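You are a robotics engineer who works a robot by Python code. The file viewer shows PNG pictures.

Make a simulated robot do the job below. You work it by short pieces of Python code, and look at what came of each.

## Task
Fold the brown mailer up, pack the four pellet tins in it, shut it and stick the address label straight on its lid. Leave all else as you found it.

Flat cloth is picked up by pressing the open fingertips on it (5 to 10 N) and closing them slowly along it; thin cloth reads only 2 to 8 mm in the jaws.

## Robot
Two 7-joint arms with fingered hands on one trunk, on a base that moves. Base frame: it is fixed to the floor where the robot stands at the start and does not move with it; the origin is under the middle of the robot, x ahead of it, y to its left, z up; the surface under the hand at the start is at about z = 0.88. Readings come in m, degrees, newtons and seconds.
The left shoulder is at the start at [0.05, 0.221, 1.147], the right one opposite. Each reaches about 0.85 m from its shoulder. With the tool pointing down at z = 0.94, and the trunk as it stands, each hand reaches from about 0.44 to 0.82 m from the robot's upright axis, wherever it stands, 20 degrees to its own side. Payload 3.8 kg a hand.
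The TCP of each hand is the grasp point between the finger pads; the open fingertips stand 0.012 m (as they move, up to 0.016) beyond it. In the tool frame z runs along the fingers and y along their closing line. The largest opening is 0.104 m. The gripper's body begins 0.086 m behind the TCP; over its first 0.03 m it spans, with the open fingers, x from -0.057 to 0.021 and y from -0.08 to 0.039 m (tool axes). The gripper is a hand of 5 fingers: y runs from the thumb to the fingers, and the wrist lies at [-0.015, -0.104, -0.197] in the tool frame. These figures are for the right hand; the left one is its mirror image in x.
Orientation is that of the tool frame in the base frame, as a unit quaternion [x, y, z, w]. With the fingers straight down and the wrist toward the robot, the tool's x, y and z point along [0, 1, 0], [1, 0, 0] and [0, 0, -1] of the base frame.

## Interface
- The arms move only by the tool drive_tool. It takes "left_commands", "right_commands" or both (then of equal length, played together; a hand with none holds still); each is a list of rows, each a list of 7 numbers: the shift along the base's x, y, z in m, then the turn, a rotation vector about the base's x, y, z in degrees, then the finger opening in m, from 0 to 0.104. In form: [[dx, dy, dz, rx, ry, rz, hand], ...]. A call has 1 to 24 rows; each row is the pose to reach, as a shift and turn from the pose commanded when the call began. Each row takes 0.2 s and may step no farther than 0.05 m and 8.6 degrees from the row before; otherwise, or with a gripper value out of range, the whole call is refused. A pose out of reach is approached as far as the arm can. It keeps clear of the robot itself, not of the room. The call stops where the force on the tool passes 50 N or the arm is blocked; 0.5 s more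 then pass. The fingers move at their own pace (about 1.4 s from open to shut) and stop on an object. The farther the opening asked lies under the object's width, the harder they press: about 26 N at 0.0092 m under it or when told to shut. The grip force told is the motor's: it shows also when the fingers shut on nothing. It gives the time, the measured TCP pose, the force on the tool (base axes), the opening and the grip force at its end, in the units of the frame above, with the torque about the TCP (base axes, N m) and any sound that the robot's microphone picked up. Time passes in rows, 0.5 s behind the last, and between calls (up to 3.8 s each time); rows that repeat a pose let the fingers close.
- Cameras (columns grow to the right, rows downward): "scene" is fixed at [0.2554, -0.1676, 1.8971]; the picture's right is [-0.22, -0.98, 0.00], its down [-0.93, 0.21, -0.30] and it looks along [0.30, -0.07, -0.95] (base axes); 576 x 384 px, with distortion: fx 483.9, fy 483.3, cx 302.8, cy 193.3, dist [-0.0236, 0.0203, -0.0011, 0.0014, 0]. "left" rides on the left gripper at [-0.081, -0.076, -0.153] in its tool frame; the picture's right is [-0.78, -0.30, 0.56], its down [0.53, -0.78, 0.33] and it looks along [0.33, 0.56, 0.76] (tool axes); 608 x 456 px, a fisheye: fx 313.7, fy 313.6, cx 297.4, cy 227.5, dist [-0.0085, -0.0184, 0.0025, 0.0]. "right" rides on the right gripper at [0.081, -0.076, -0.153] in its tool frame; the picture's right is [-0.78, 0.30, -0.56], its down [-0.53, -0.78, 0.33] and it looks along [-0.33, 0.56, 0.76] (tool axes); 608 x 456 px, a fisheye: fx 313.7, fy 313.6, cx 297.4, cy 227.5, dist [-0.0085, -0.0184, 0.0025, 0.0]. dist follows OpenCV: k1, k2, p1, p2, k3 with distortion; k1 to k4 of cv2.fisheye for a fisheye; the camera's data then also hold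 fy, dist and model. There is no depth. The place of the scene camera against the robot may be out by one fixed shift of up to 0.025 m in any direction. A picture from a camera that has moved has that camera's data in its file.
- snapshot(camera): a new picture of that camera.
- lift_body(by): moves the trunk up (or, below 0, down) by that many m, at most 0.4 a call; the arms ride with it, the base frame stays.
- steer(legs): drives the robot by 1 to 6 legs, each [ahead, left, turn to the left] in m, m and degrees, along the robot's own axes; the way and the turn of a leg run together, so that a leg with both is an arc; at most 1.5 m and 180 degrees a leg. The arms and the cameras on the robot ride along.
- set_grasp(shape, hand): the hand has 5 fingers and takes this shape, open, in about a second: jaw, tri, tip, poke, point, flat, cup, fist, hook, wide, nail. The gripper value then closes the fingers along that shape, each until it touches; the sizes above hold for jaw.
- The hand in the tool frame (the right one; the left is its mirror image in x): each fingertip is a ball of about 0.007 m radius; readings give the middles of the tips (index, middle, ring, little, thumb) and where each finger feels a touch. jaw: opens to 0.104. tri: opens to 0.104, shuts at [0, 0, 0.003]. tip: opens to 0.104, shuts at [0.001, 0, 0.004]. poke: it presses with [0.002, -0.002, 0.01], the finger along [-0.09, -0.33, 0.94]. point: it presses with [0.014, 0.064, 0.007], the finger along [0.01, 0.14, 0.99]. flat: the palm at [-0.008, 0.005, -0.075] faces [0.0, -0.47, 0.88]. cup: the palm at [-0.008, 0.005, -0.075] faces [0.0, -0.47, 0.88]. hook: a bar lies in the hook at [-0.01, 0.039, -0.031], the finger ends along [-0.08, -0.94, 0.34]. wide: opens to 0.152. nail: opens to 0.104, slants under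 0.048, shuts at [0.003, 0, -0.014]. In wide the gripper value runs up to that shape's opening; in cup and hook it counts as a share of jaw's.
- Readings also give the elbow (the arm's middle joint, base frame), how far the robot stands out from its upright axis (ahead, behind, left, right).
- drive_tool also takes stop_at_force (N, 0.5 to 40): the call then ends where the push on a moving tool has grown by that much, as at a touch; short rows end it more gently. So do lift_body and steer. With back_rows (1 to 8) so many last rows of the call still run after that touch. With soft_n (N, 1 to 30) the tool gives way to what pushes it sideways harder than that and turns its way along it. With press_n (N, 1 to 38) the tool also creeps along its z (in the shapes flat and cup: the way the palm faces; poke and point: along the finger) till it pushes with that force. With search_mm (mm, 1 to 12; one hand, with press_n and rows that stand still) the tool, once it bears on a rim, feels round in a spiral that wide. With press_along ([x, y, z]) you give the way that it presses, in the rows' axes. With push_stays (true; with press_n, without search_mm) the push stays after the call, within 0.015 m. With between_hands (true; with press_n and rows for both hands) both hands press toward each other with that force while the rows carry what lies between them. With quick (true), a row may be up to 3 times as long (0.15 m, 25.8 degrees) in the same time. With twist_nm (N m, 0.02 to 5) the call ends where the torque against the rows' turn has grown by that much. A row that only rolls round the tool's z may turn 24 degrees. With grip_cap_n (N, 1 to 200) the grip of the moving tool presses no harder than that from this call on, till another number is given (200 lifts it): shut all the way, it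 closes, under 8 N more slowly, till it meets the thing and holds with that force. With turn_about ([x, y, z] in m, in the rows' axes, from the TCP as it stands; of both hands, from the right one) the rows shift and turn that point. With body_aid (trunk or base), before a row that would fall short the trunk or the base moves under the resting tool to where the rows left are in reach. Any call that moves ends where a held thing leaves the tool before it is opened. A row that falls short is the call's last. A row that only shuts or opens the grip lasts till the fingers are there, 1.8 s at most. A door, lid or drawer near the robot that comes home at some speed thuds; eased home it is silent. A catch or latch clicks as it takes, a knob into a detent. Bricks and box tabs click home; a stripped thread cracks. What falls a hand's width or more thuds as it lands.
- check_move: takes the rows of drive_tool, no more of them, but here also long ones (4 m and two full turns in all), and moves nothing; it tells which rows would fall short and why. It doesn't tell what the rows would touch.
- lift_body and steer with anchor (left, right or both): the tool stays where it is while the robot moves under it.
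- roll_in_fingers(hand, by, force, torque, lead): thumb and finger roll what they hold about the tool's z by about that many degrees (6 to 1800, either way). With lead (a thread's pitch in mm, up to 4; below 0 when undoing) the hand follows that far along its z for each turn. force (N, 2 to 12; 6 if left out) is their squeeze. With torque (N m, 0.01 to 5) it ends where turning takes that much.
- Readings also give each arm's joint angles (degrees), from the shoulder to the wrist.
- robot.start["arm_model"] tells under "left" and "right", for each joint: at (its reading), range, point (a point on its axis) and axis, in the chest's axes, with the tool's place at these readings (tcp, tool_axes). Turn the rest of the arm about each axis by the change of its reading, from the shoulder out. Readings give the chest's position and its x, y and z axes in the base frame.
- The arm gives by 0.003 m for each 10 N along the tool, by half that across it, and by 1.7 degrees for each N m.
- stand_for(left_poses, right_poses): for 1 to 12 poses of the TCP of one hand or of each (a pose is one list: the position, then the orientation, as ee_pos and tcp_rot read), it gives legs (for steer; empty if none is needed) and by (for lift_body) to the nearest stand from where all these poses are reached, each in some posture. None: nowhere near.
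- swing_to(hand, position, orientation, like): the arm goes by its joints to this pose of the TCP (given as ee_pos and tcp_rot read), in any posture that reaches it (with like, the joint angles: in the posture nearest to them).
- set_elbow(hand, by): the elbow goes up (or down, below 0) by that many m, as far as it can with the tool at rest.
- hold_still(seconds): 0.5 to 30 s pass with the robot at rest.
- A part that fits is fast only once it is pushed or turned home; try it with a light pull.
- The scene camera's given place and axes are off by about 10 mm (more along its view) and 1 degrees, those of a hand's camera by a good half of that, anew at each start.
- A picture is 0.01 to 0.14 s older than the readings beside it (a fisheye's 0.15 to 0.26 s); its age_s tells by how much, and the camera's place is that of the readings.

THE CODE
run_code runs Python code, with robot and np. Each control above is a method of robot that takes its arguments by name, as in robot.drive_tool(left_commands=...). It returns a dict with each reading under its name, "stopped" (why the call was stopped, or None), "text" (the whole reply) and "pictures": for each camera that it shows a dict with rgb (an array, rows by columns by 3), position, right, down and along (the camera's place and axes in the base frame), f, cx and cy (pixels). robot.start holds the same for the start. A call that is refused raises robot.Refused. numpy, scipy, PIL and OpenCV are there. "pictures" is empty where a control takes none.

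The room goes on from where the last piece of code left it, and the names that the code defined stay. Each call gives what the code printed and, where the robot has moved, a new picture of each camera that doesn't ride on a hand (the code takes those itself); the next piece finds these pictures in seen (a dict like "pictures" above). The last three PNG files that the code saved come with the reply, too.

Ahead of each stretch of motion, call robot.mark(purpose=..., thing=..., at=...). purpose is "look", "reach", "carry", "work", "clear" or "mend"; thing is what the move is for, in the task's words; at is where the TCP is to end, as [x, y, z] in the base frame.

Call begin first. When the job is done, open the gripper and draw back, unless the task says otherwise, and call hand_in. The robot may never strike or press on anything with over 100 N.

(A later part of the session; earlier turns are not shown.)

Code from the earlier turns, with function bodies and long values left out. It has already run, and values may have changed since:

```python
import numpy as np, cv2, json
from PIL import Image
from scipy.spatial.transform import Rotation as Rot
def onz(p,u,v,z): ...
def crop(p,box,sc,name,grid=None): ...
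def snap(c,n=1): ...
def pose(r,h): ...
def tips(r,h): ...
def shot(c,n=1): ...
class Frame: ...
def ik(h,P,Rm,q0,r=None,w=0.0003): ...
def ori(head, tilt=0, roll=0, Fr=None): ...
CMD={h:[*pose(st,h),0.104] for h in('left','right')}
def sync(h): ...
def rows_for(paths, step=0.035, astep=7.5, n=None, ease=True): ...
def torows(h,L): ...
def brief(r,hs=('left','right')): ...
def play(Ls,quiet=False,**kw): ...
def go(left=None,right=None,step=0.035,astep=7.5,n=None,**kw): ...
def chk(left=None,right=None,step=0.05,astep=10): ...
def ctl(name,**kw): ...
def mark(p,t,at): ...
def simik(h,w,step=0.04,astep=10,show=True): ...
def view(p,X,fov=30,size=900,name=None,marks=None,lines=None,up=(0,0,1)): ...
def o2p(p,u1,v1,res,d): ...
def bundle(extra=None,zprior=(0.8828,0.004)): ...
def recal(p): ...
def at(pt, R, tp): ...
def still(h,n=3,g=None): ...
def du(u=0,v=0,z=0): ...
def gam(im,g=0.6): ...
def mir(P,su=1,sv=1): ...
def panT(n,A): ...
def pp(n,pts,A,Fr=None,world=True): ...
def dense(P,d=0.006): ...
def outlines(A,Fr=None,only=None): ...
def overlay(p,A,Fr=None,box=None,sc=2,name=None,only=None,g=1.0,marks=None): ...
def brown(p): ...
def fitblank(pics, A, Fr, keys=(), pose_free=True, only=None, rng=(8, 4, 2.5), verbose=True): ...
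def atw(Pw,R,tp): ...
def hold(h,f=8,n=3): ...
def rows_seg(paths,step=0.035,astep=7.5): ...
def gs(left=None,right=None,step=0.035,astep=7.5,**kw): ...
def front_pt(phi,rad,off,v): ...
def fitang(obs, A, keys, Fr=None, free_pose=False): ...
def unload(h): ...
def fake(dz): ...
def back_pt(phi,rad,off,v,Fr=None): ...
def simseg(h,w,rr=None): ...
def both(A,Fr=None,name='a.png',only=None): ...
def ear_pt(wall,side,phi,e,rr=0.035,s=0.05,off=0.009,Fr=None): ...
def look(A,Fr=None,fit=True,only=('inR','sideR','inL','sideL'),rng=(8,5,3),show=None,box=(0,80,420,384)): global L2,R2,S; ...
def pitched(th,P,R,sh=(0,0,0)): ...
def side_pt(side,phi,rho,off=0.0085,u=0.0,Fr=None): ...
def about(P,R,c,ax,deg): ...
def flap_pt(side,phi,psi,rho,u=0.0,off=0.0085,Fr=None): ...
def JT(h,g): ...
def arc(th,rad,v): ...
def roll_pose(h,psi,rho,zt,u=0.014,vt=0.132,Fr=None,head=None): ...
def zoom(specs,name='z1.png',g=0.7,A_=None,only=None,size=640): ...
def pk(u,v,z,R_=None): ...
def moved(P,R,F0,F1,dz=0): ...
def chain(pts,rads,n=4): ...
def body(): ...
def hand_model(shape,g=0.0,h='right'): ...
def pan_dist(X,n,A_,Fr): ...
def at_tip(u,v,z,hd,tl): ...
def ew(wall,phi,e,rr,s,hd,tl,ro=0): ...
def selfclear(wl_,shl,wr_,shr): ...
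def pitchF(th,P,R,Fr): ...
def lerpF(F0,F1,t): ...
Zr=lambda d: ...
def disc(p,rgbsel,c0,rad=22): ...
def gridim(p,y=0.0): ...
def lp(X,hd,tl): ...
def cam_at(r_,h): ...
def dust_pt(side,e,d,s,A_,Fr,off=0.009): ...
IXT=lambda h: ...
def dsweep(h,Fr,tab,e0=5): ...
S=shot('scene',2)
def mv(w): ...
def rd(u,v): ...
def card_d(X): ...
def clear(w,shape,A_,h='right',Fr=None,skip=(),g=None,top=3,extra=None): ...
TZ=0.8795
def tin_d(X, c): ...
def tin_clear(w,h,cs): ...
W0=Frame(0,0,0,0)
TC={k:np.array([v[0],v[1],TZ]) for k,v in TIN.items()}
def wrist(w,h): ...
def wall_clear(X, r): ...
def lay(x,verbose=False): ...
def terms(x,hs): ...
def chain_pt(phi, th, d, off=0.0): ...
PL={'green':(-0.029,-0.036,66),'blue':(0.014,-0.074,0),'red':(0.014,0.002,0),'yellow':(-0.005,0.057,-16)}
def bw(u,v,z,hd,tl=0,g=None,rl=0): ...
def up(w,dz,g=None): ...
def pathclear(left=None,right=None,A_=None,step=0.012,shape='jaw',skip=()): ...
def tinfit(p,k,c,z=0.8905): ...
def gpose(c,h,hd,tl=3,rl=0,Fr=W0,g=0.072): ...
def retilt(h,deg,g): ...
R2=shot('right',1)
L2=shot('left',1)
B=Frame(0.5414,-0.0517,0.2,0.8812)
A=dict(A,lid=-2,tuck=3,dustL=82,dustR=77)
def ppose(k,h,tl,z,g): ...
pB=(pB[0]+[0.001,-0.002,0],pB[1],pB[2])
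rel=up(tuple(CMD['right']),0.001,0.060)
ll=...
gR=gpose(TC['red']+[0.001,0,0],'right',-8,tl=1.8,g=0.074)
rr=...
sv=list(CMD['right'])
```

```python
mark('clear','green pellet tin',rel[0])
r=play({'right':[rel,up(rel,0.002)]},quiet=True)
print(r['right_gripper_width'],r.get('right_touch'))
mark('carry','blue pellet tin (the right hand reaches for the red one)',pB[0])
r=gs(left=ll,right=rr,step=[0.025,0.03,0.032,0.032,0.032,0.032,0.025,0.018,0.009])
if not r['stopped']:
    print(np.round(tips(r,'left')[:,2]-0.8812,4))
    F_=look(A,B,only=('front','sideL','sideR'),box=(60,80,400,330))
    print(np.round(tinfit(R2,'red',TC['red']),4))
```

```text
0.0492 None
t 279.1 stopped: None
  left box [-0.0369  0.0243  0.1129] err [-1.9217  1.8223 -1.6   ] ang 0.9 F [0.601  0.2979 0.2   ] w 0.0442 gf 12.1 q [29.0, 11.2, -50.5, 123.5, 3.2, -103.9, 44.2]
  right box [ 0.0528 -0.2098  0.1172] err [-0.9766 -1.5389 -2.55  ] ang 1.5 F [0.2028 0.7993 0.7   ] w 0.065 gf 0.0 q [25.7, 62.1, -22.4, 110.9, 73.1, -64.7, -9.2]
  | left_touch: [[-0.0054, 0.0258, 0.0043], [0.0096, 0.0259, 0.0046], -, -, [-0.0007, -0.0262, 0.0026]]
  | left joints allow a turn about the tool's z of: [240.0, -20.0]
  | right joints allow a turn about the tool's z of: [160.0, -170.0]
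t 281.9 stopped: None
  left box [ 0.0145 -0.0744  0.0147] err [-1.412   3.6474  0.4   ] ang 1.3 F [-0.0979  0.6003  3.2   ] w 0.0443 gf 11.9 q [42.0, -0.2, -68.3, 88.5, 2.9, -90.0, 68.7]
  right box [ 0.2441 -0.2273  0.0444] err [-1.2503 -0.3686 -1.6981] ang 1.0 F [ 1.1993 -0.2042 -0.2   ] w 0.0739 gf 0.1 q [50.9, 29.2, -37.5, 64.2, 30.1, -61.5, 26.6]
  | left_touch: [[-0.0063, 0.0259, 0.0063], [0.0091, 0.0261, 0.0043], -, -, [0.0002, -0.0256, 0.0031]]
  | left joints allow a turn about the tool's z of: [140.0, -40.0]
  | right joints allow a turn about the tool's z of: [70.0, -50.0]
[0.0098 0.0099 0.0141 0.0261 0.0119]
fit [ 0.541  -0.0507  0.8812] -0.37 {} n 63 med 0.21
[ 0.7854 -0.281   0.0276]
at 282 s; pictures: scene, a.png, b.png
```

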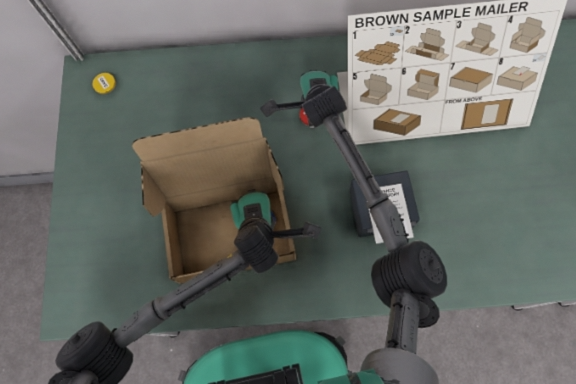

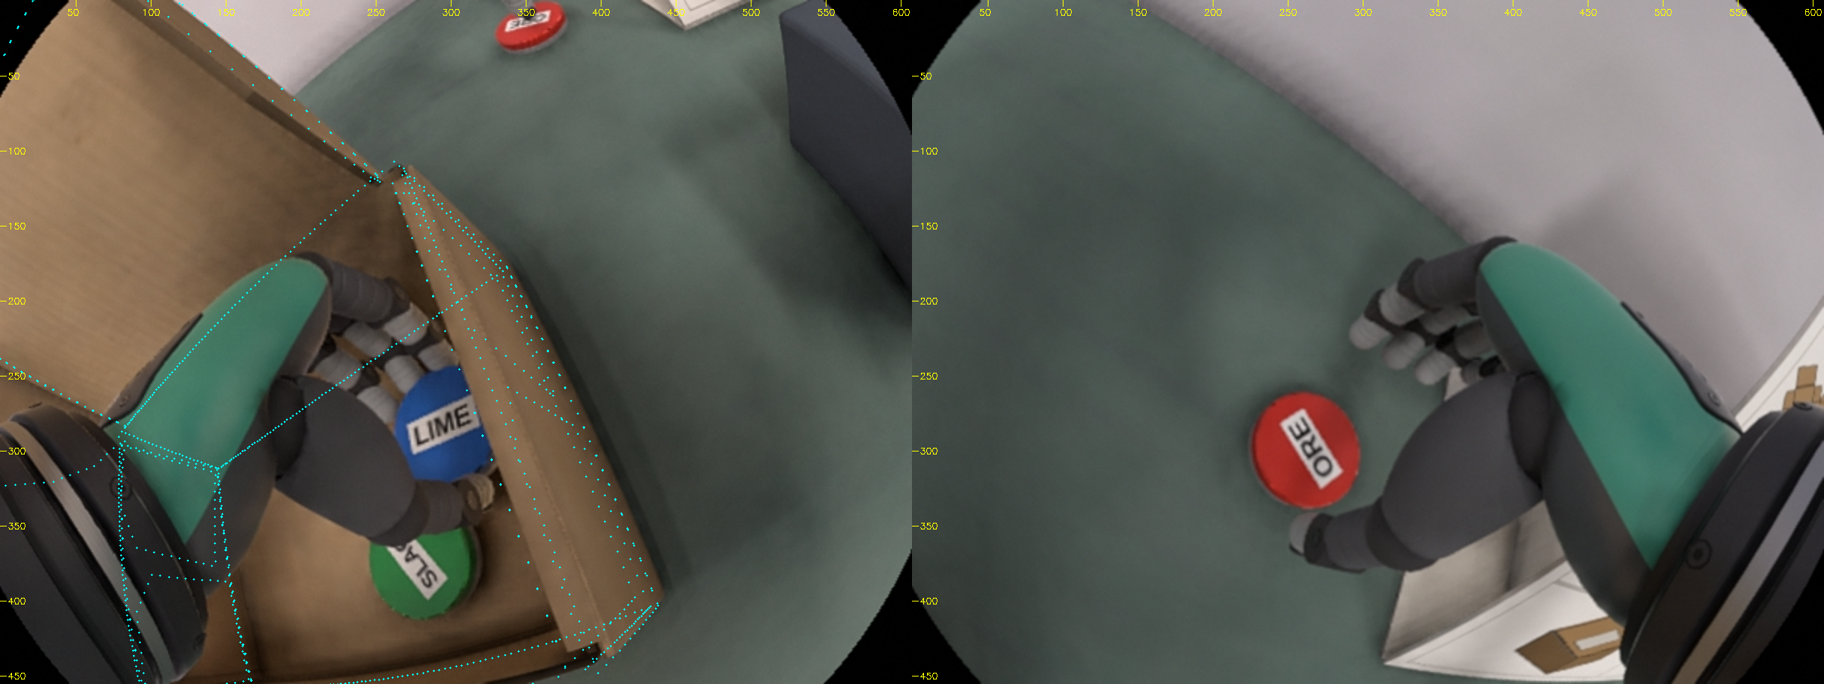

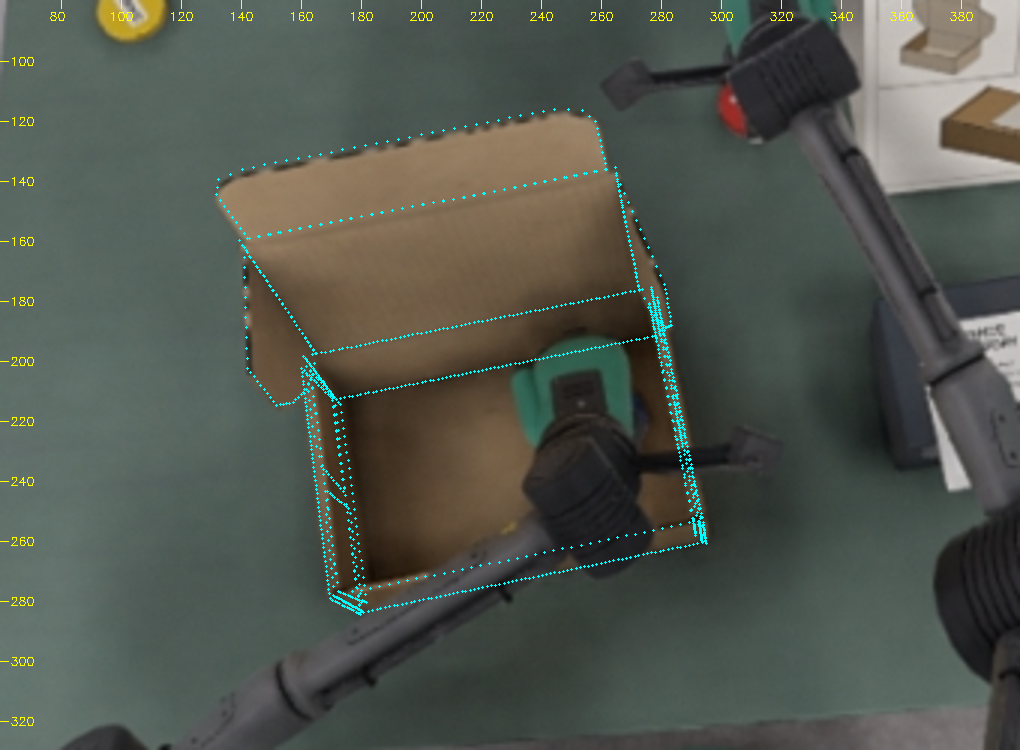

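```python
print('green in box',B.b(np.r_[tinfit(L2,'green',B.w(np.array([-0.031,-0.036,0])),0.892)[:2],0.8812]).round(4))
TC['red'][:2]=[0.7858,-0.2805]
gR=gpose(TC['red']+[0.001,0,0],'right',-8,tl=1.8,g=0.074); gR[0][2]=0.8922
rel=up(tuple(CMD['left']),0.001,0.060)
Ll=[rel,rel,rel,up(rel,0.002),up(rel,0.012),up(rel,0.03),up(rel,0.055),bw(0.005,-0.066,0.098,-2,1,0.06),bw(-0.008,-0.045,0.112,-5,1,0.06)]
gc=(gR[0],gR[1],0.040)
Lr=[up(gR,0.018),up(gR,0.006),gR,gc,gc,gc,gc,up(gc,0.0006),up(gc,0.001)]
mark('reach','red pellet tin (the left hand lets go of the blue one)',gR[0])
r=play({'left':Ll,'right':Lr},grip_cap_n=20)
print(np.round(tips(r,'right')[:,2]-TZ,4))
R2=shot('right',1); L2=shot('left',1); both(A,B)
```

```text
green in box [-0.0327 -0.0362  0.    ]
t 284.8 stopped: None
  left box [-0.01   -0.0421  0.1099] err [-2.0571  2.9277 -2.1   ] ang 1.4 F [-0.6031 -0.8979 -0.3   ] w 0.0608 gf 0.0 q [45.4, 5.3, -62.8, 107.4, 9.6, -103.1, 61.4]
  right box [ 0.243  -0.2275  0.012 ] err [-1.7601  0.1029  0.    ] ang 1.1 F [ 0.4986 -0.4017  2.7   ] w 0.0441 gf 10.5 q [49.4, 27.6, -37.9, 60.1, 29.2, -57.0, 26.0]
  | right_touch: [[0.0048, 0.0239, 0.0032], [-0.0092, 0.024, 0.0043], -, -, [0.0006, -0.0289, 0.0049]]
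  | left joints allow a turn about the tool's z of: [230.0, -20.0]
  | right joints allow a turn about the tool's z of: [60.0, -50.0]
[0.0102 0.0097 0.0142 0.0266 0.0102]
at 285 s; pictures: scene, a.png
```

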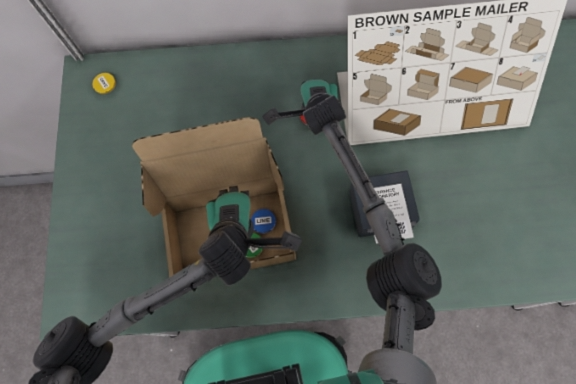

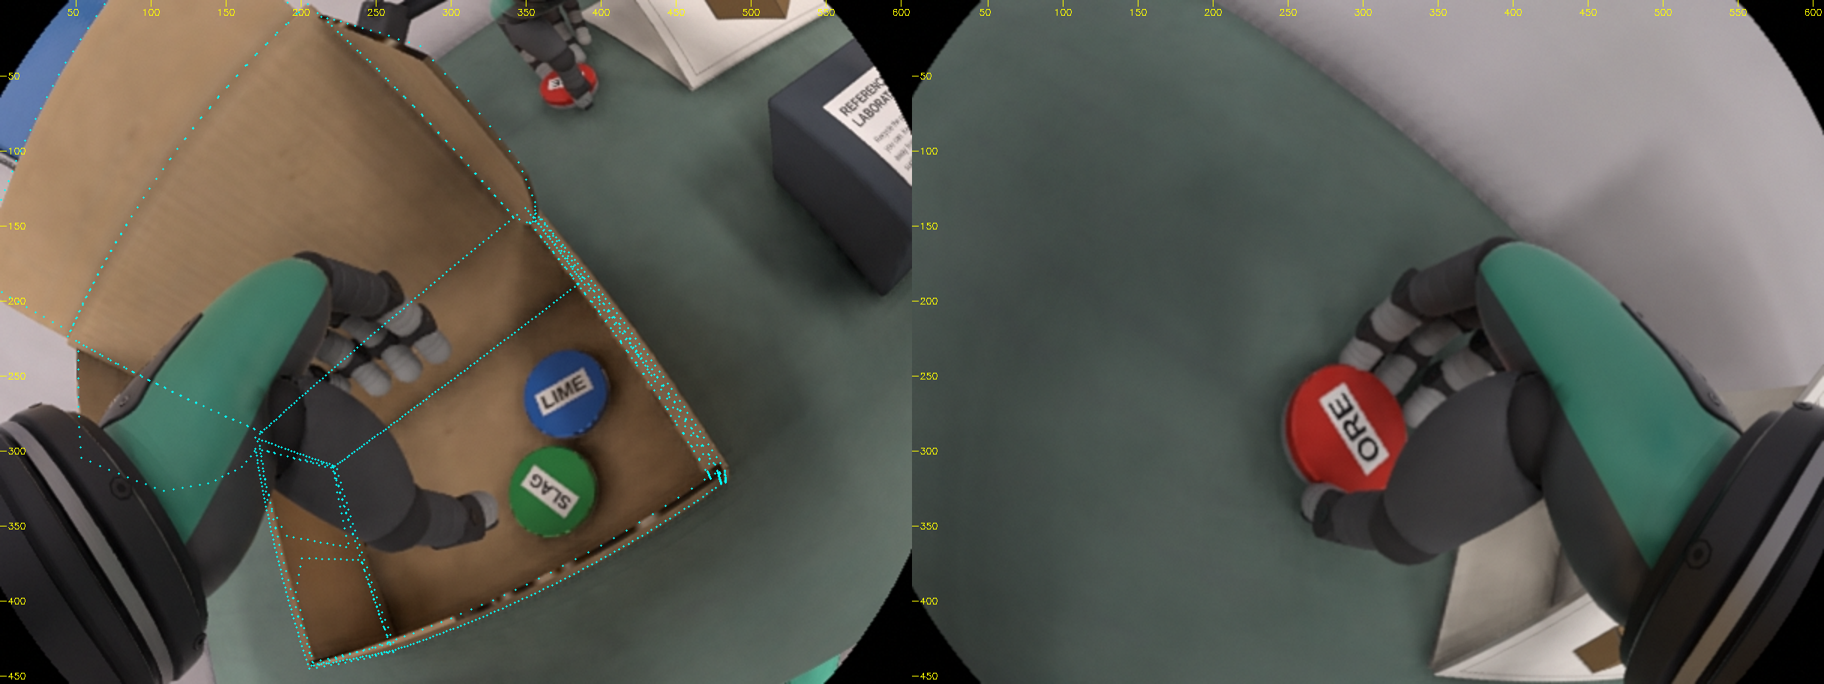

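```python
for k,c in(('green',[-0.031,-0.036,0]),('blue',[0.014,-0.074,0])): print(k,B.b(np.r_[tinfit(L2,k,B.w(np.array(c)),0.892)[:2],0.8812]).round(4))
INB={'green':B.w(np.array([-0.0325,-0.036,0])),'blue':B.w(np.array([0.0145,-0.073,0]))}
PL['red']=(0.014,0.004,3)
pR=ppose('red','right',1.8,0.8955,0.040); pR=(pR[0]+[0.0015,0,0],pR[1],pR[2])
rr=[up(tuple(CMD['right']),0.025),bw(0.246,-0.222,0.06,-2,2),bw(0.242,-0.212,0.08,12,2),bw(0.20,-0.206,0.10,29,2),bw(0.08,-0.21,0.118,34,2),bw(-0.02,-0.198,0.122,30,2),bw(-0.048,-0.125,0.12,22,2),bw(-0.03,-0.04,0.116,12,2),bw(0.004,-0.002,0.10,5,2),up(pR,0.055),up(pR,0.018),pR]
def ww(x,y,z,hd,tl=0,g=None,rl=0): return (np.array([x,y,z],float),ori(hd,tl,rl,W0),g)
ll=[bw(-0.028,-0.005,0.116,-10,1),bw(-0.046,0.05,0.118,-14,1),bw(-0.056,0.11,0.12,-17,1),bw(-0.052,0.17,0.122,-19,1),bw(-0.02,0.235,0.122,-20,1,0.064),bw(0.05,0.258,0.12,-20,1,0.068),bw(0.12,0.262,0.116,-20,1,0.072),bw(0.19,0.262,0.11,-20,1,0.074),bw(0.24,0.26,0.104,-20,1),bw(0.265,0.258,0.10,-20,1),bw(0.28,0.257,0.097,-20,1),bw(0.285,0.257,0.095,-20,1)]
pathclear(left=ll,right=rr,skip=('base','table'))
print(tin_clear((pR[0],pR[1],0.06),'right',list(INB.values())))
r=chk(left=ll,right=rr)
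```

```text
green [-0.0293 -0.0366  0.    ]
blue [ 0.0176 -0.0722  0.    ]
left 70 [(17, 'dustL', 'fing3', 12), (27, 'front', 'thtip', 6), (29, 'topL', 'tip1', 14), (30, 'inL', 'tip1', 14), (31, 'sideL', 'tip1', 15), (34, 'earFL', 'thtip', 14), (48, 'lid', 'fing2', 0)]
right 70 [(12, 'back', 'fing2', 69), (12, 'dustR', 'fing3', 50), (15, 'lid', 'fing2', 66), (20, 'tuck', 'body', 11), (26, 'card', 'body', 1), (27, 'topR', 'thtip', 49), (28, 'inR', 'thtip', 49)]
self (123, 'fing0', 'body', 0)
7
every row is in reach
left fingertips at the last pose, as now bent (base frame): [[0.856, 0.191, 0.971], [0.862, 0.207, 0.971], [0.869, 0.223, 0.975], [0.876, 0.235, 0.987], [0.788, 0.222, 0.972]]
right fingertips at the last pose, as now bent (base frame): [[0.584, -0.038, 0.89], [0.585, -0.055, 0.89], [0.578, -0.072, 0.893], [0.582, -0.086, 0.906], [0.524, -0.048, 0.89]]
at 285 s; pictures: scene
```

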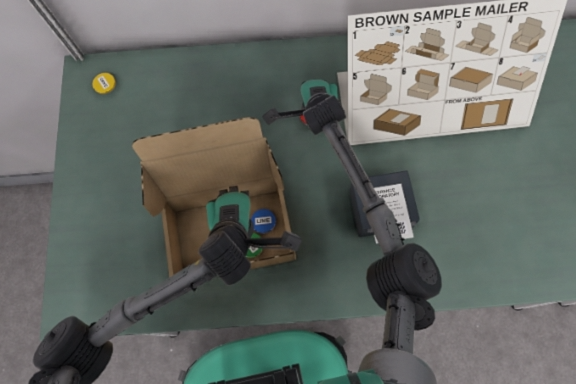

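```python
rr[5]=bw(-0.03,-0.198,0.122,30,2); rr[6]=bw(-0.054,-0.125,0.12,22,2); rr[7]=bw(-0.034,-0.04,0.116,12,2)
pR=(pR[0]+[0,0.002,0],pR[1],pR[2]); rr[-3:]=[up(pR,0.055),up(pR,0.018),pR]
mark('carry','red pellet tin (the left hand reaches for the yellow one)',pR[0])
r=gs(left=ll[:5],right=rr[:5],step=[0.015,0.025,0.03,0.032,0.035])
if not r['stopped']:
    Lroom=shot('left',1)
    r=gs(left=ll[5:],right=rr[5:],step=[0.038,0.035,0.033,0.03,0.025,0.02,0.009])
if not r['stopped']:
    print(np.round(tips(r,'right')[:,2]-0.8812,4))
    F_=look(A,B,only=('front','sideL','sideR'),box=(60,80,400,330))
    Image.fromarray(gam(crop(Lroom,(380,220,608,456),4,None,20),0.6)).save('c.png')
```

```text
t 288.6 stopped: None
  left box [-0.0216  0.2394  0.1199] err [-1.5798  4.3712 -2.1   ] ang 1.6 F [0.0014 0.4    0.3   ] w 0.0634 gf 0.0 q [23.3, 65.6, -29.9, 135.2, 48.4, -70.8, 35.4]
  right box [ 0.078  -0.2105  0.1156] err [-2.0325 -0.4805 -2.4   ] ang 1.0 F [-0.1007 -0.1996 -0.1   ] w 0.0441 gf 10.6 q [29.5, 57.7, -24.3, 106.2, 69.1, -65.9, -7.3]
  | right_touch: [[0.0051, 0.0243, 0.0045], [-0.0093, 0.0239, 0.0043], -, -, [-0.0009, -0.0275, 0.0029]]
  | left joints allow a turn about the tool's z of: [210.0, -120.0]
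  | right joints allow a turn about the tool's z of: [170.0, -160.0]
t 292.4 stopped: None
  left box [0.2827 0.2592 0.0939] err [-2.3012  2.2067 -1.1   ] ang 1.5 F [-0.1017 -0.4996 -0.2   ] w 0.0743 gf 0.1 q [66.5, 19.2, -40.6, 43.3, 50.8, -60.0, -10.7]
  right box [0.0139 0.0088 0.0142] err [-2.3531  0.7051 -0.1   ] ang 1.3 F [-0.301 -0.299  3.4  ] w 0.0433 gf 9.6 q [27.8, 27.8, -53.1, 114.7, 7.6, -83.3, 54.6]
  | right_touch: [[0.005, 0.0243, 0.0037], [-0.0104, 0.0239, 0.0044], -, -, [0.0002, -0.0289, 0.0046]]
  | left joints allow a turn about the tool's z of: [20.0, -70.0]
  | right joints allow a turn about the tool's z of: [70.0, -230.0]
[0.0106 0.0099 0.0134 0.027  0.0103]
fit [ 0.5412 -0.0531  0.8812] -0.07 {} n 124 med 0.5
at 292 s; pictures: scene, a.png, b.png, c.png
```

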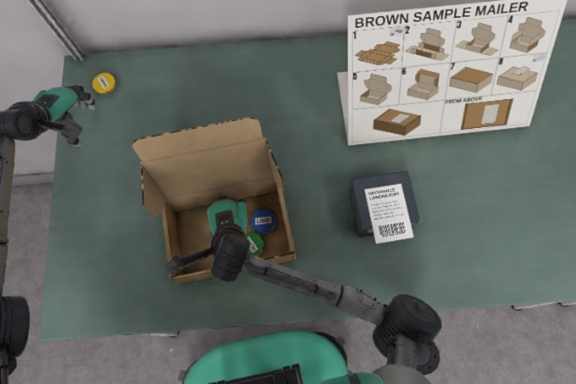

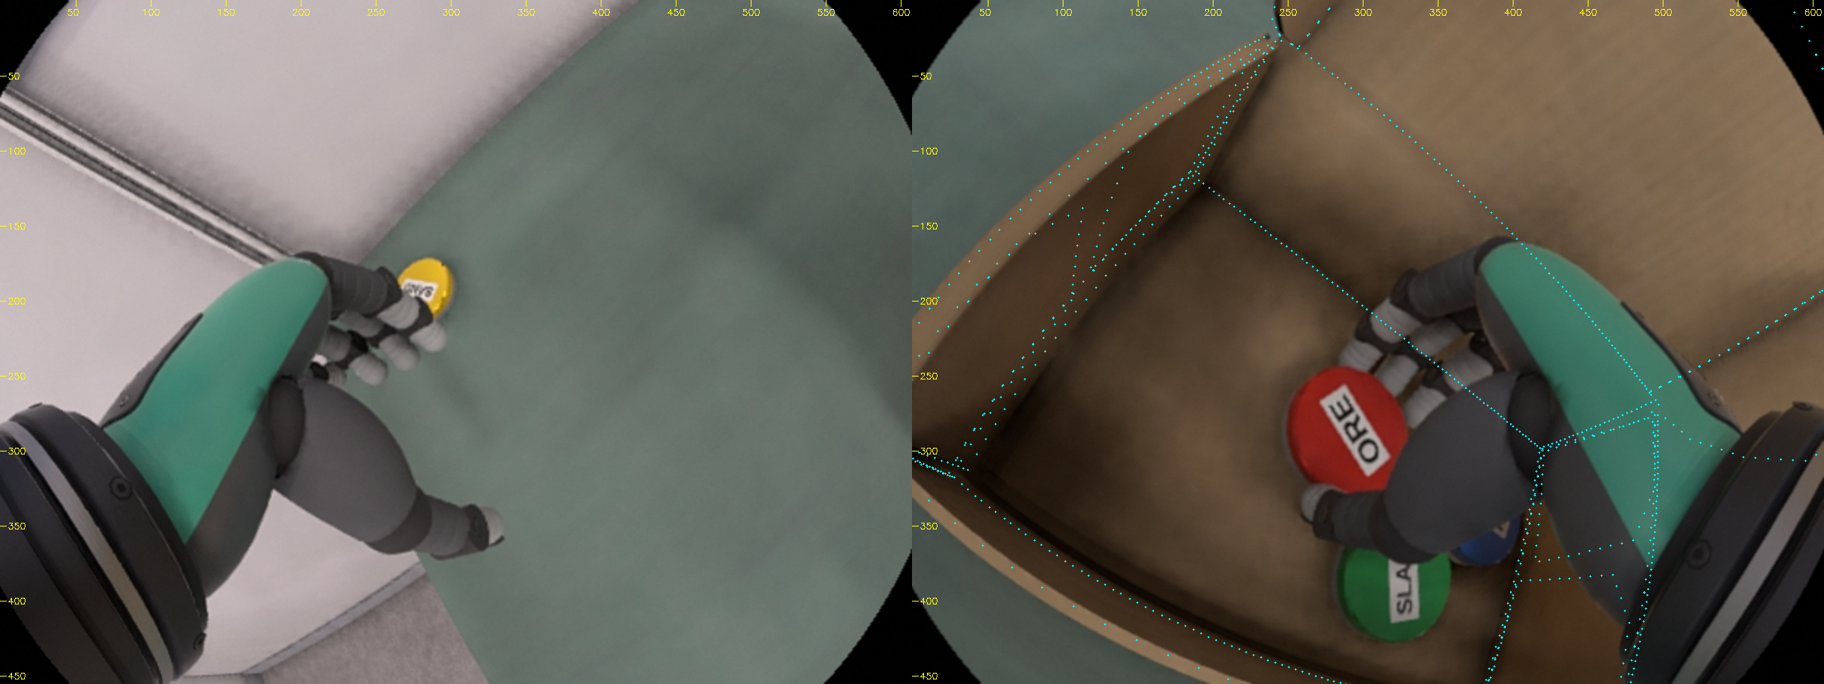

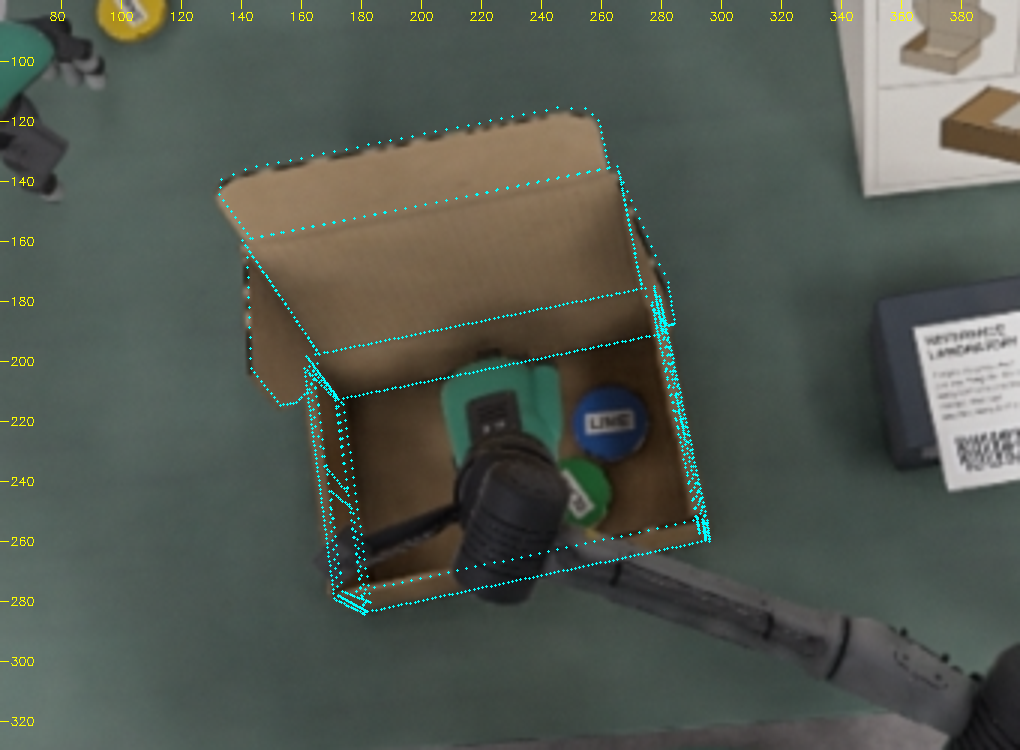

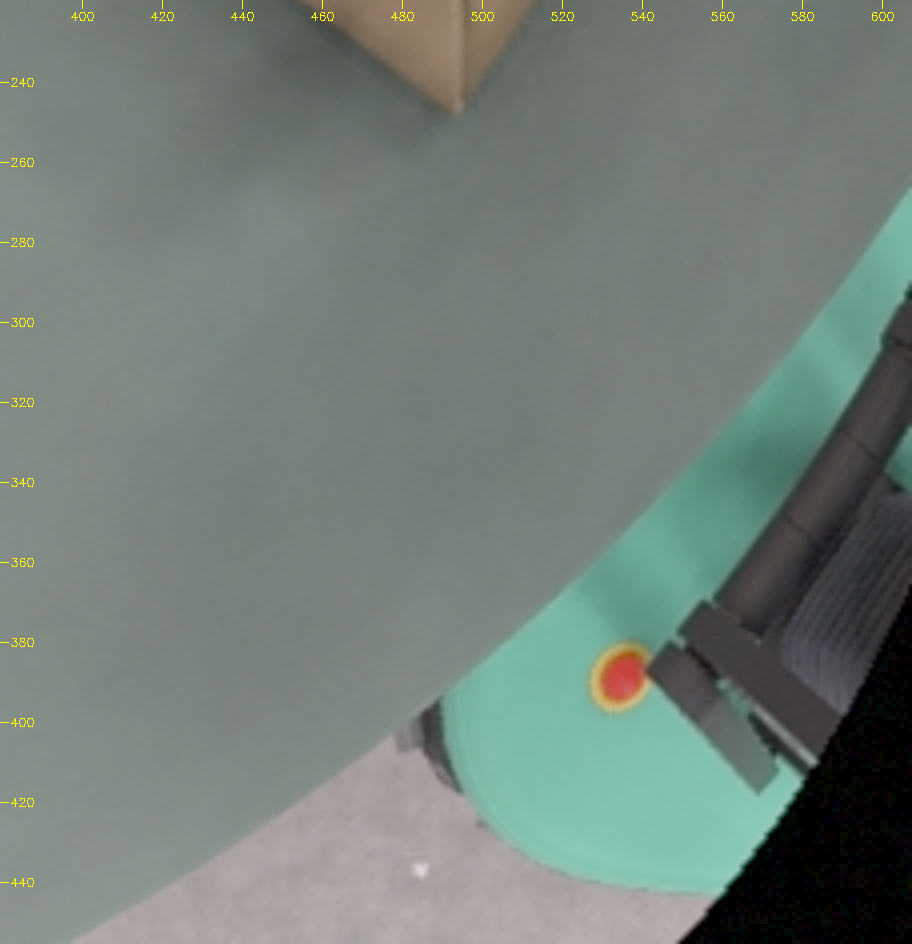

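```python
for z in (0.70,0.78,0.85):
    print(z,[np.round(onz(Lroom,a,b,z)[:2]-[0.123,-0.004],3).tolist() for a,b in[(541,387),(554,369),(558,368),(600,305),(568,417)]])
print('edge',[np.round(onz(Lroom,a,b,0.88)[:2],3).tolist() for a,b in[(400,454),(490,394),(560,330),(606,268)]])
for hd,rl in[(-20,0),(-30,0),(-35,0),(-30,10),(-40,15)]:
    w=gpose(TC['yellow'],'left',hd,1,rl); q=Rot.from_matrix(w[1]).as_quat()
    try:
        s=robot.stand_for(left_poses=[list(map(float,np.r_[w[0],q]))]); print(hd,rl,wrist(w,'left').round(3),s['text'][:200])
    except Exception as e: print(e)
```

```text
0.7 [[0.18, 0.131], [0.182, 0.102], [0.178, 0.097], [0.179, -0.008], [0.107, 0.133]]
0.78 [[0.2, 0.133], [0.202, 0.109], [0.198, 0.105], [0.199, 0.018], [0.14, 0.134]]
0.85 [[0.217, 0.134], [0.219, 0.115], [0.216, 0.111], [0.217, 0.041], [0.168, 0.135]]
edge [[0.393, 0.258], [0.38, 0.164], [0.368, 0.087], [0.361, 0.017]]
-20 0 [0.878 0.236 1.087] legs: [[0.075, 0.0, 0.0], [0.0, 0.0, -60.0]]
by: -0.1
-30 0 [0.888 0.252 1.087] legs: [[0.075, 0.075, 0.0], [0.0, 0.0, -60.0]]
by: -0.1
-35 0 [0.894 0.26  1.087] legs: [[0.075, 0.075, 0.0], [0.0, 0.0, -60.0]]
by: -0.1
-30 10 [0.871 0.222 1.087] legs: [[0.075, 0.0, 0.0], [0.0, 0.0, -60.0]]
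by: -0.1
-40 15 [0.867 0.227 1.084] legs: [[0.075, 0.0, 0.0], [0.0, 0.0, -60.0]]
by: -0.1
at 292 s; pictures: scene
```

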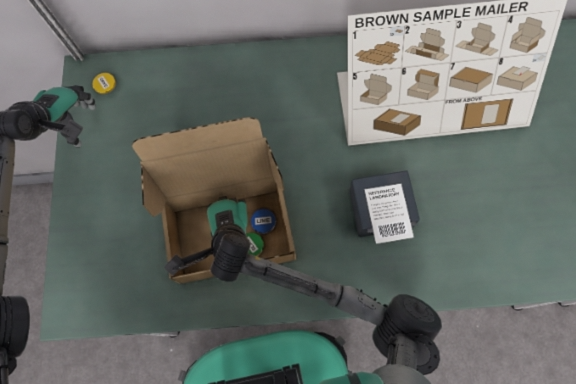

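```python
Image.fromarray(gam(crop(S,(160,310,420,384),5,None,20),0.6)).save('c3.png')
for z in np.arange(0.55,0.9,0.05):
    print(round(z,2),np.round(onz(Lroom,541,387,z)[:2]-[0.123,-0.004],3),np.round(onz(S,298,364.5,z)[:2]-[0.123,-0.004],3))
```

```text
0.55 [0.142 0.128] [ 0.122 -0.125]
0.6 [0.154 0.129] [ 0.124 -0.126]
0.65 [0.167 0.13 ] [ 0.125 -0.127]
0.7 [0.18  0.131] [ 0.126 -0.129]
0.75 [0.192 0.132] [ 0.128 -0.13 ]
0.8 [0.205 0.133] [ 0.129 -0.131]
0.85 [0.217 0.134] [ 0.13  -0.132]
at 292 s; pictures: c3.png
```

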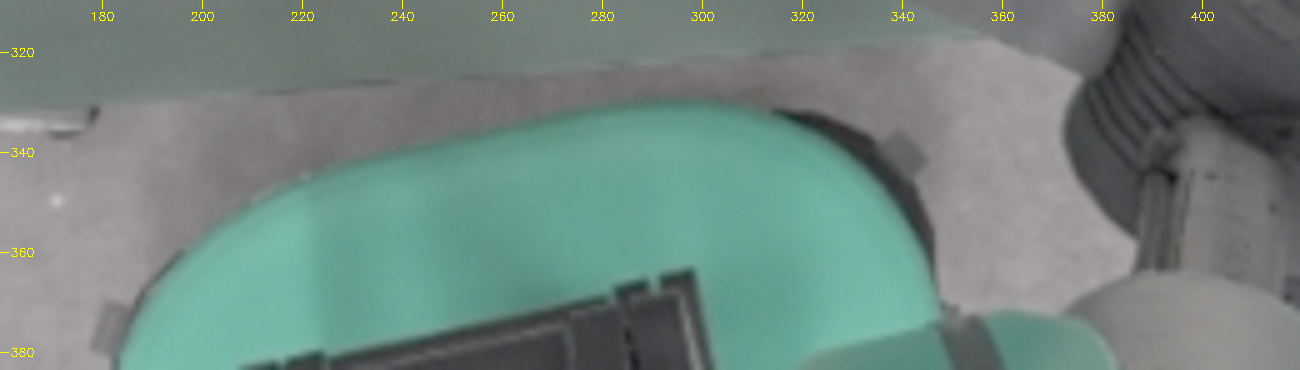

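```python
rel=up(tuple(CMD['right']),0.001,0.060)
rr=[up(rel,0.06),bw(-0.005,-0.01,0.115,6,3),bw(-0.04,-0.075,0.165,12,6,0.05),bw(-0.04,-0.15,0.22,16,8,0.04)]
sv=list(CMD['right']); CMD['right']=list(rel); pathclear(right=rr,skip=('base','table')); CMD['right']=sv
mark('clear','red pellet tin',rr[-1][0])
CMD['right']=list(rel); rows=[rel,rel,up(rel,0.002)]+rows_seg({'right':rr},[0.02,0.03,0.04,0.04])['right']; CMD['right']=sv
r=play({'right':rows})
F_=look(A,B,only=('front','sideL','sideR'),box=(60,80,400,330))
```

```text
right 26 [(9, 'back', 'fing2', 0), (10, 'lid', 'fing2', 1), (25, 'dustR', 'fing3', 18), (32, 'front', 'thumb', 0), (71, 'inR', 'fing3', 0), (74, 'topR', 'tip2', 13), (80, 'sideR', 'tip2', 13)]
self (222, 'body', 'body', 4)
t 295.3 stopped: None
  left box [0.283  0.2603 0.0929] err [-2.0012  3.3067 -2.1   ] ang 1.5 F [-0.6993  0.2024  0.9   ] w 0.0743 gf 0.0 q [66.4, 19.3, -40.6, 43.5, 50.7, -60.1, -10.6]
  right box [-0.039  -0.0817  0.1697] err [  0.7762  68.3387 -50.3   ] ang 4.5 F [-0.4003 -0.0986  0.4   ] w 0.0465 gf 0.1 q [25.0, 48.8, -27.9, 143.7, 34.9, -90.9, 43.8]
  | right hand out of reach, approached as far as the arm can: row 12 (row 12: joint 4 at its end (1 is at the shoulder); short by 0.021 m and 1.0 degrees)
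  | right joints allow a turn about the tool's z of: [30.0, -230.0]
fit [ 0.5418 -0.0503  0.8812] -0.28 {} n 79 med 0.19
at 295 s; pictures: scene, a.png, b.png
```

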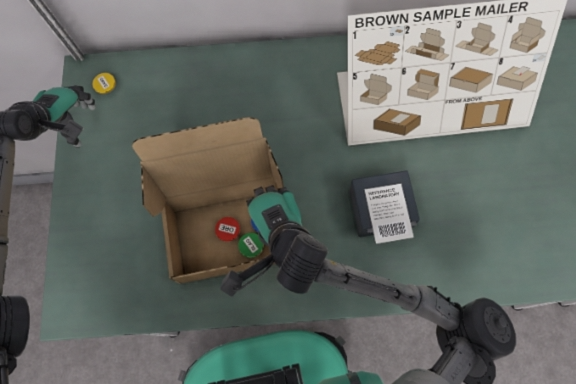

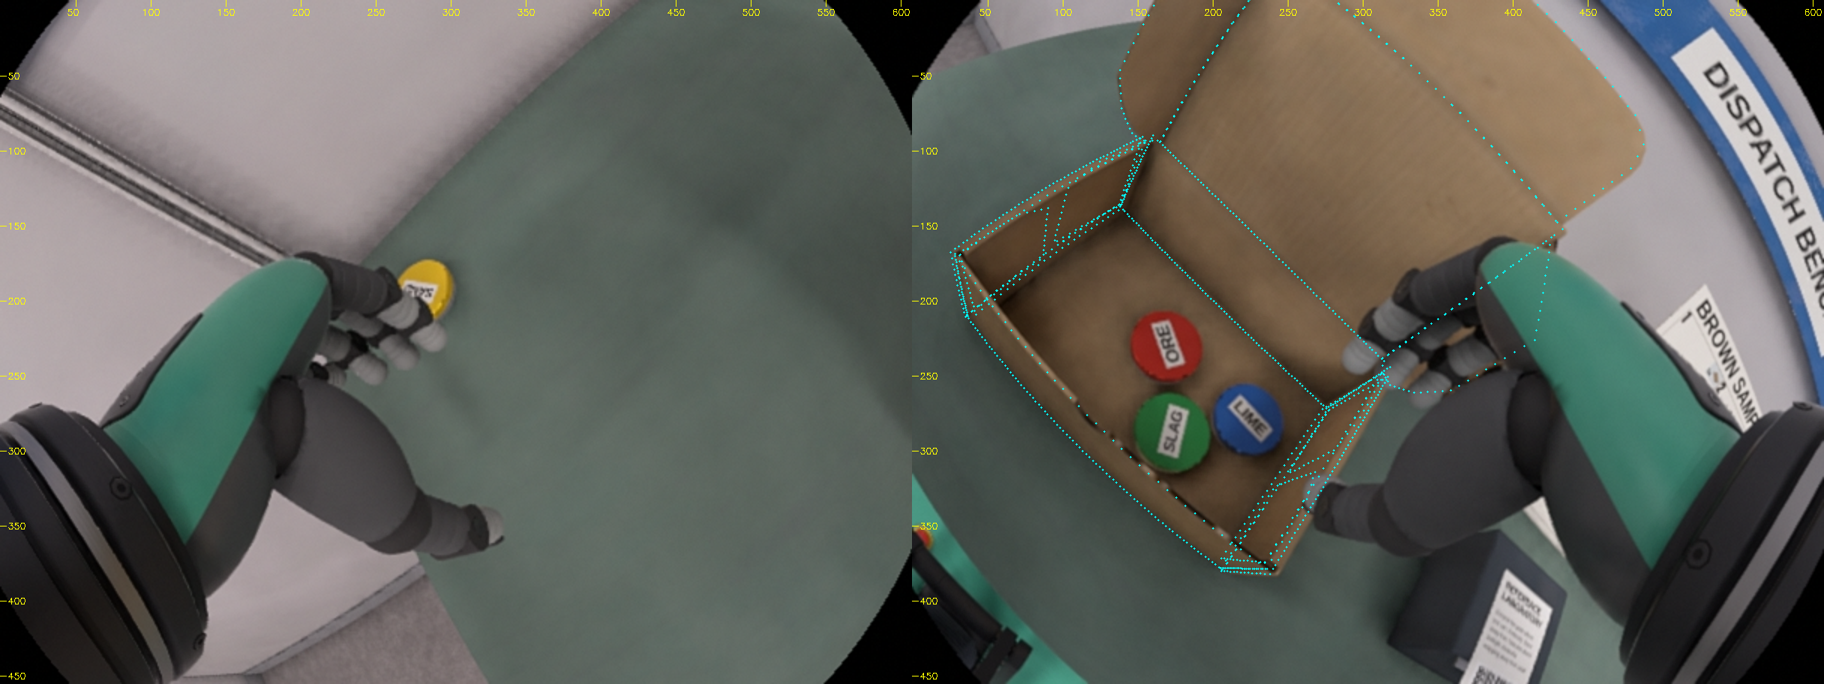

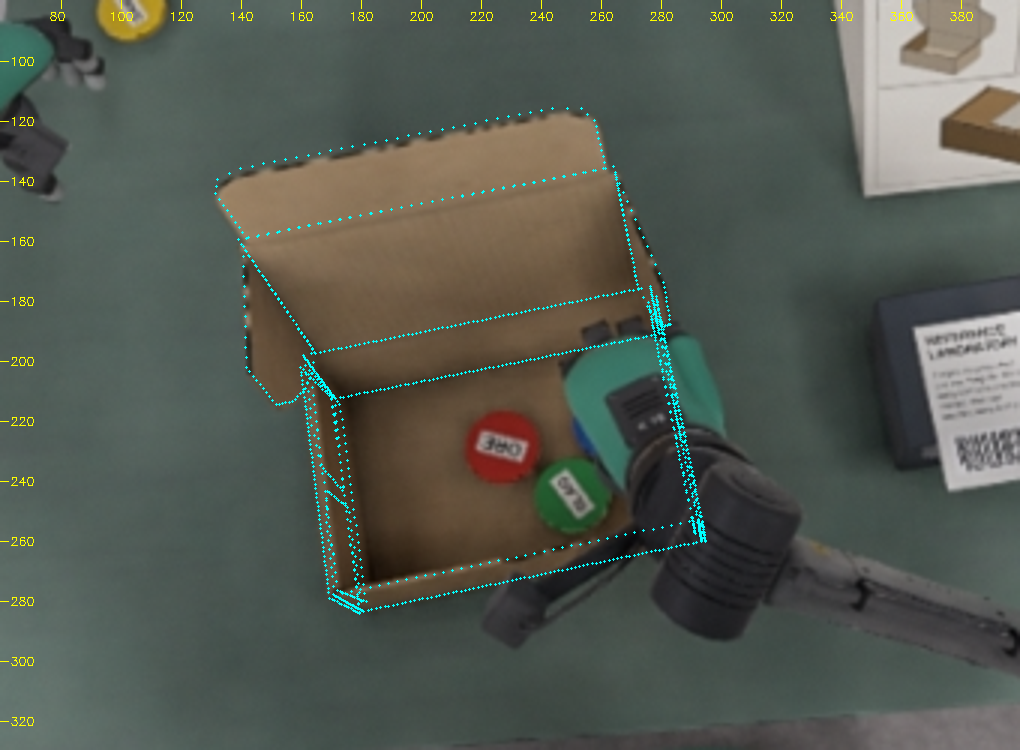

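```python
sync('right'); CMD['right'][2]=0.0465
print(clear(tuple(CMD['right']),'jaw',A,'right',B))
INB['red']=B.w(np.array([0.0135,0.006,0]))
for k in INB: print(k,B.b(np.r_[tinfit(R2,k,INB[k],0.892)[:2],0.8812]).round(4))
mark('reach','yellow pellet tin',TC['yellow']+[0,0,0.012])
r=ctl('steer',legs=[[0.012,0.0,-45.0]],anchor='both')
print(r['robot x, y, heading'],r['chest position'],r['stands out'])
sync('left'); sync('right')
gY=gpose(TC['yellow']+[0.002,-0.002,0],'left',-5,tl=0.8,g=0.074); gY[0][2]=0.8914
lY=[ww(0.90,0.197,0.965,-12,1),up(gY,0.045),gY]
chk(left=lY); simseg('left',lY)
```

```text
[(23, 'dustR', 'fing3'), (79, 'front', 'thtip'), (81, 'inR', 'thtip')]
green [-0.0267 -0.0378  0.    ]
blue [ 0.0196 -0.0739  0.    ]
red [0.0181 0.006  0.    ]
t 302.3 stopped: None
  left box [0.2851 0.2544 0.0934] err [ 0.0988 -2.5933 -1.6   ] ang 1.6 F [-0.2996  0.101  -1.1   ] w 0.0743 gf 0.0 q [19.1, 117.2, -59.6, 97.2, 108.9, -13.8, 11.8]
  right box [-0.0397 -0.0869  0.1687] err [-0.7 -5.2 -1. ] ang 0.7 F [-0.4969  0.9017  1.    ] w 0.0464 gf 0.0 q [49.3, 4.7, -59.4, 111.6, 35.9, -84.5, 21.0]
[0.131, -0.0028, -45.6] [0.1186, 0.0088, 1.263] [0.424, 0.391, 0.709, 0.353]
every row is in reach
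left fingertips at the last pose, as now bent (base frame): [[1.02, 0.173, 0.889], [1.021, 0.19, 0.889], [1.024, 0.207, 0.893], [1.025, 0.222, 0.906], [0.932, 0.187, 0.888]]
[0.359 0.247 0.084] [ 16. 102. -45.  80.  91. -26.  26.] 0.0000 0.0 elb [0.519 0.331 1.306] ws 0.513
[0.436 0.233 0.055] [ 41.  75. -45.  51.  73. -42.  18.] 0.0000 0.0 elb [0.556 0.274 1.199] ws 0.586
[0.436 0.233 0.01 ] [ 40.  69. -46.  44.  73. -38.  15.] 0.0000 0.0 elb [0.558 0.256 1.178] ws 0.597
at 302 s; pictures: scene
```

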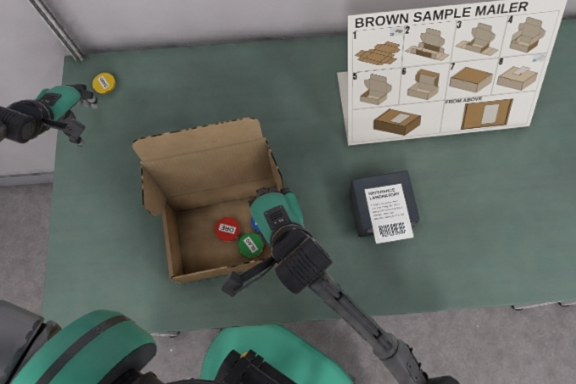

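```python
snap('scene'); S=shot('scene',1); L2=shot('left',1)
Image.fromarray(np.hstack([gam(crop(S,(20,0,220,150),4,None,20),0.8),gam(crop(L2,(100,0,500,300),2,None,50),0.8)])).save('c4.png')
print([np.round(onz(S,a,b,0.8795)[:2],3).tolist() for a,b in[(65,56),(100,54),(200,49),(340,42)]])
print('skirting',[np.round(onz(S,a,b,0.0)[:2],3).tolist() for a,b in[(5,186),(50,183)]])
print('skirting L',[np.round(onz(Lroom,a,b,0.0)[:2],3).tolist() for a,b in[(232,583)] if b<456])
print(np.round(tinfit(S,'yellow',TC['yellow']),4))
```

```text
[[1.077, 0.278], [1.064, 0.192], [1.024, -0.052], [0.969, -0.394]]
skirting [[1.178, 0.944], [1.151, 0.756]]
skirting L []
[0.9758 0.1877 0.0284]
at 302 s; pictures: c4.png
```

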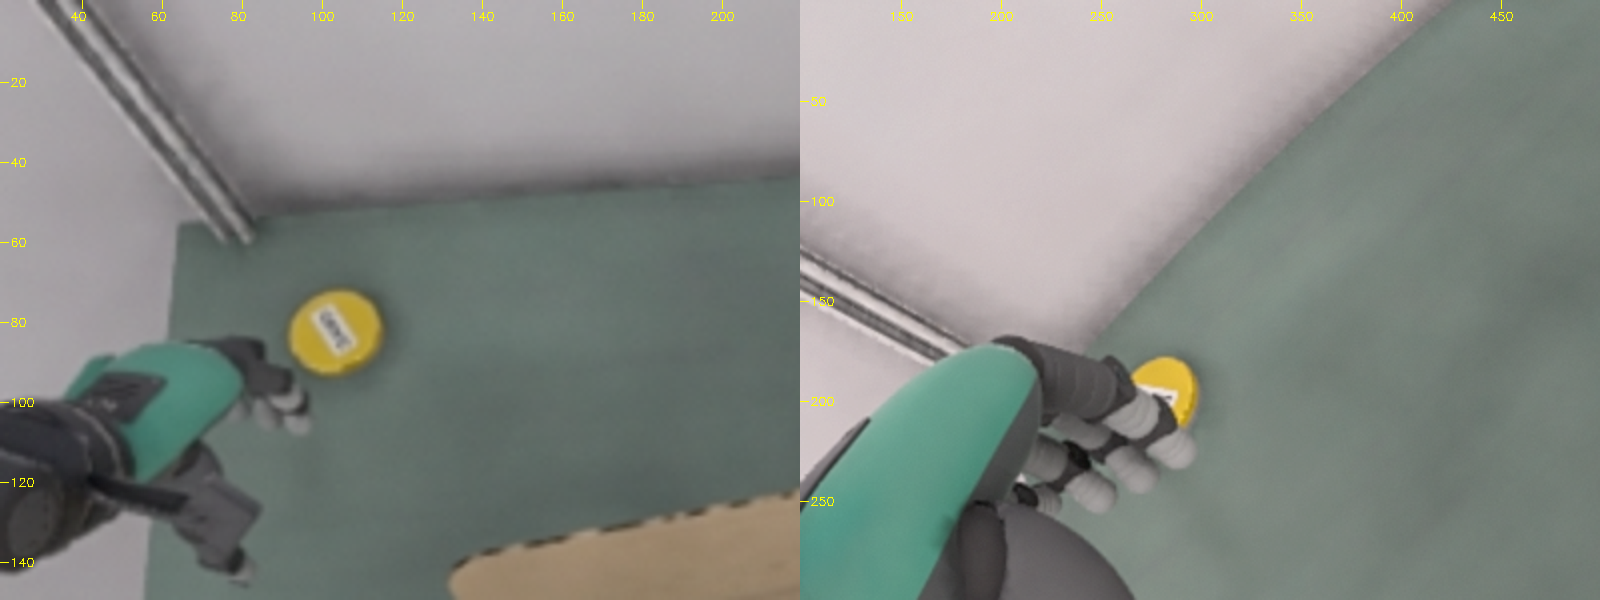

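```python
post=[onz(S,a,b,0.8795) for a,b in[(76,61),(83,60.5)]]; print(np.round(post,3))
gY=gpose(TC['yellow']+[0.001,-0.001,0],'left',8,tl=0.8,g=0.068); gY[0][2]=0.8914
ex={'post':([1.051,0.228,0.88],[1.09,0.26,1.6]),'wall':([1.06,0.15,0.88],[1.2,0.5,1.6])}
print(clear(gY,'jaw',A,'left',B,extra=ex,top=4))
lY=[ww(0.91,0.195,0.965,-5,1,0.07),ww(0.958,0.188,0.948,5,1,0.068),up(gY,0.035)]
c=chk(left=lY+[gY])
if 'every row' in c['text']:
    mark('reach','yellow pellet tin',gY[0])
    r=gs(left=lY,step=[0.035,0.025,0.015])
    L2=shot('left',1); print(np.round(tinfit(L2,'yellow',TC['yellow']),4),pose(r,'left')[0])
    Image.fromarray(L2['rgb']).save('c.png')
```

```text
[[1.057 0.252 0.88 ]
 [1.054 0.235 0.88 ]]
[(1, 'table', 'thtip'), (18, 'post', 'fing2'), (21, 'wall', 'fing0'), (208, 'lid', 'body')]
every row is in reach
left fingertips at the last pose, as now bent (base frame): [[1.02, 0.184, 0.889], [1.018, 0.201, 0.889], [1.016, 0.218, 0.893], [1.014, 0.233, 0.906], [0.931, 0.178, 0.888]]
t 304.6 stopped: None
  left box [0.4352 0.2344 0.0462] err [-0.2258 -0.1121  1.    ] ang 0.3 F [-1.101  -0.2962 -0.8   ] w 0.0677 gf 0.0 q [-66.3, 114.6, 16.4, 52.3, 105.9, -24.1, 44.1]
  right box [-0.0399 -0.087   0.1688] err [-0.2 -0.1  0.1] ang 0.0 F [-0.2003 -0.0993 -0.6   ] w 0.0464 gf 0.0 q [49.4, 4.7, -59.4, 111.6, 35.9, -84.5, 21.0]
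  | left joints allow a turn about the tool's z of: [0.0, -10.0]
[0.9766 0.1903 0.0282] [0.9758 0.1842 0.9274]
at 305 s; pictures: scene, c.png
```

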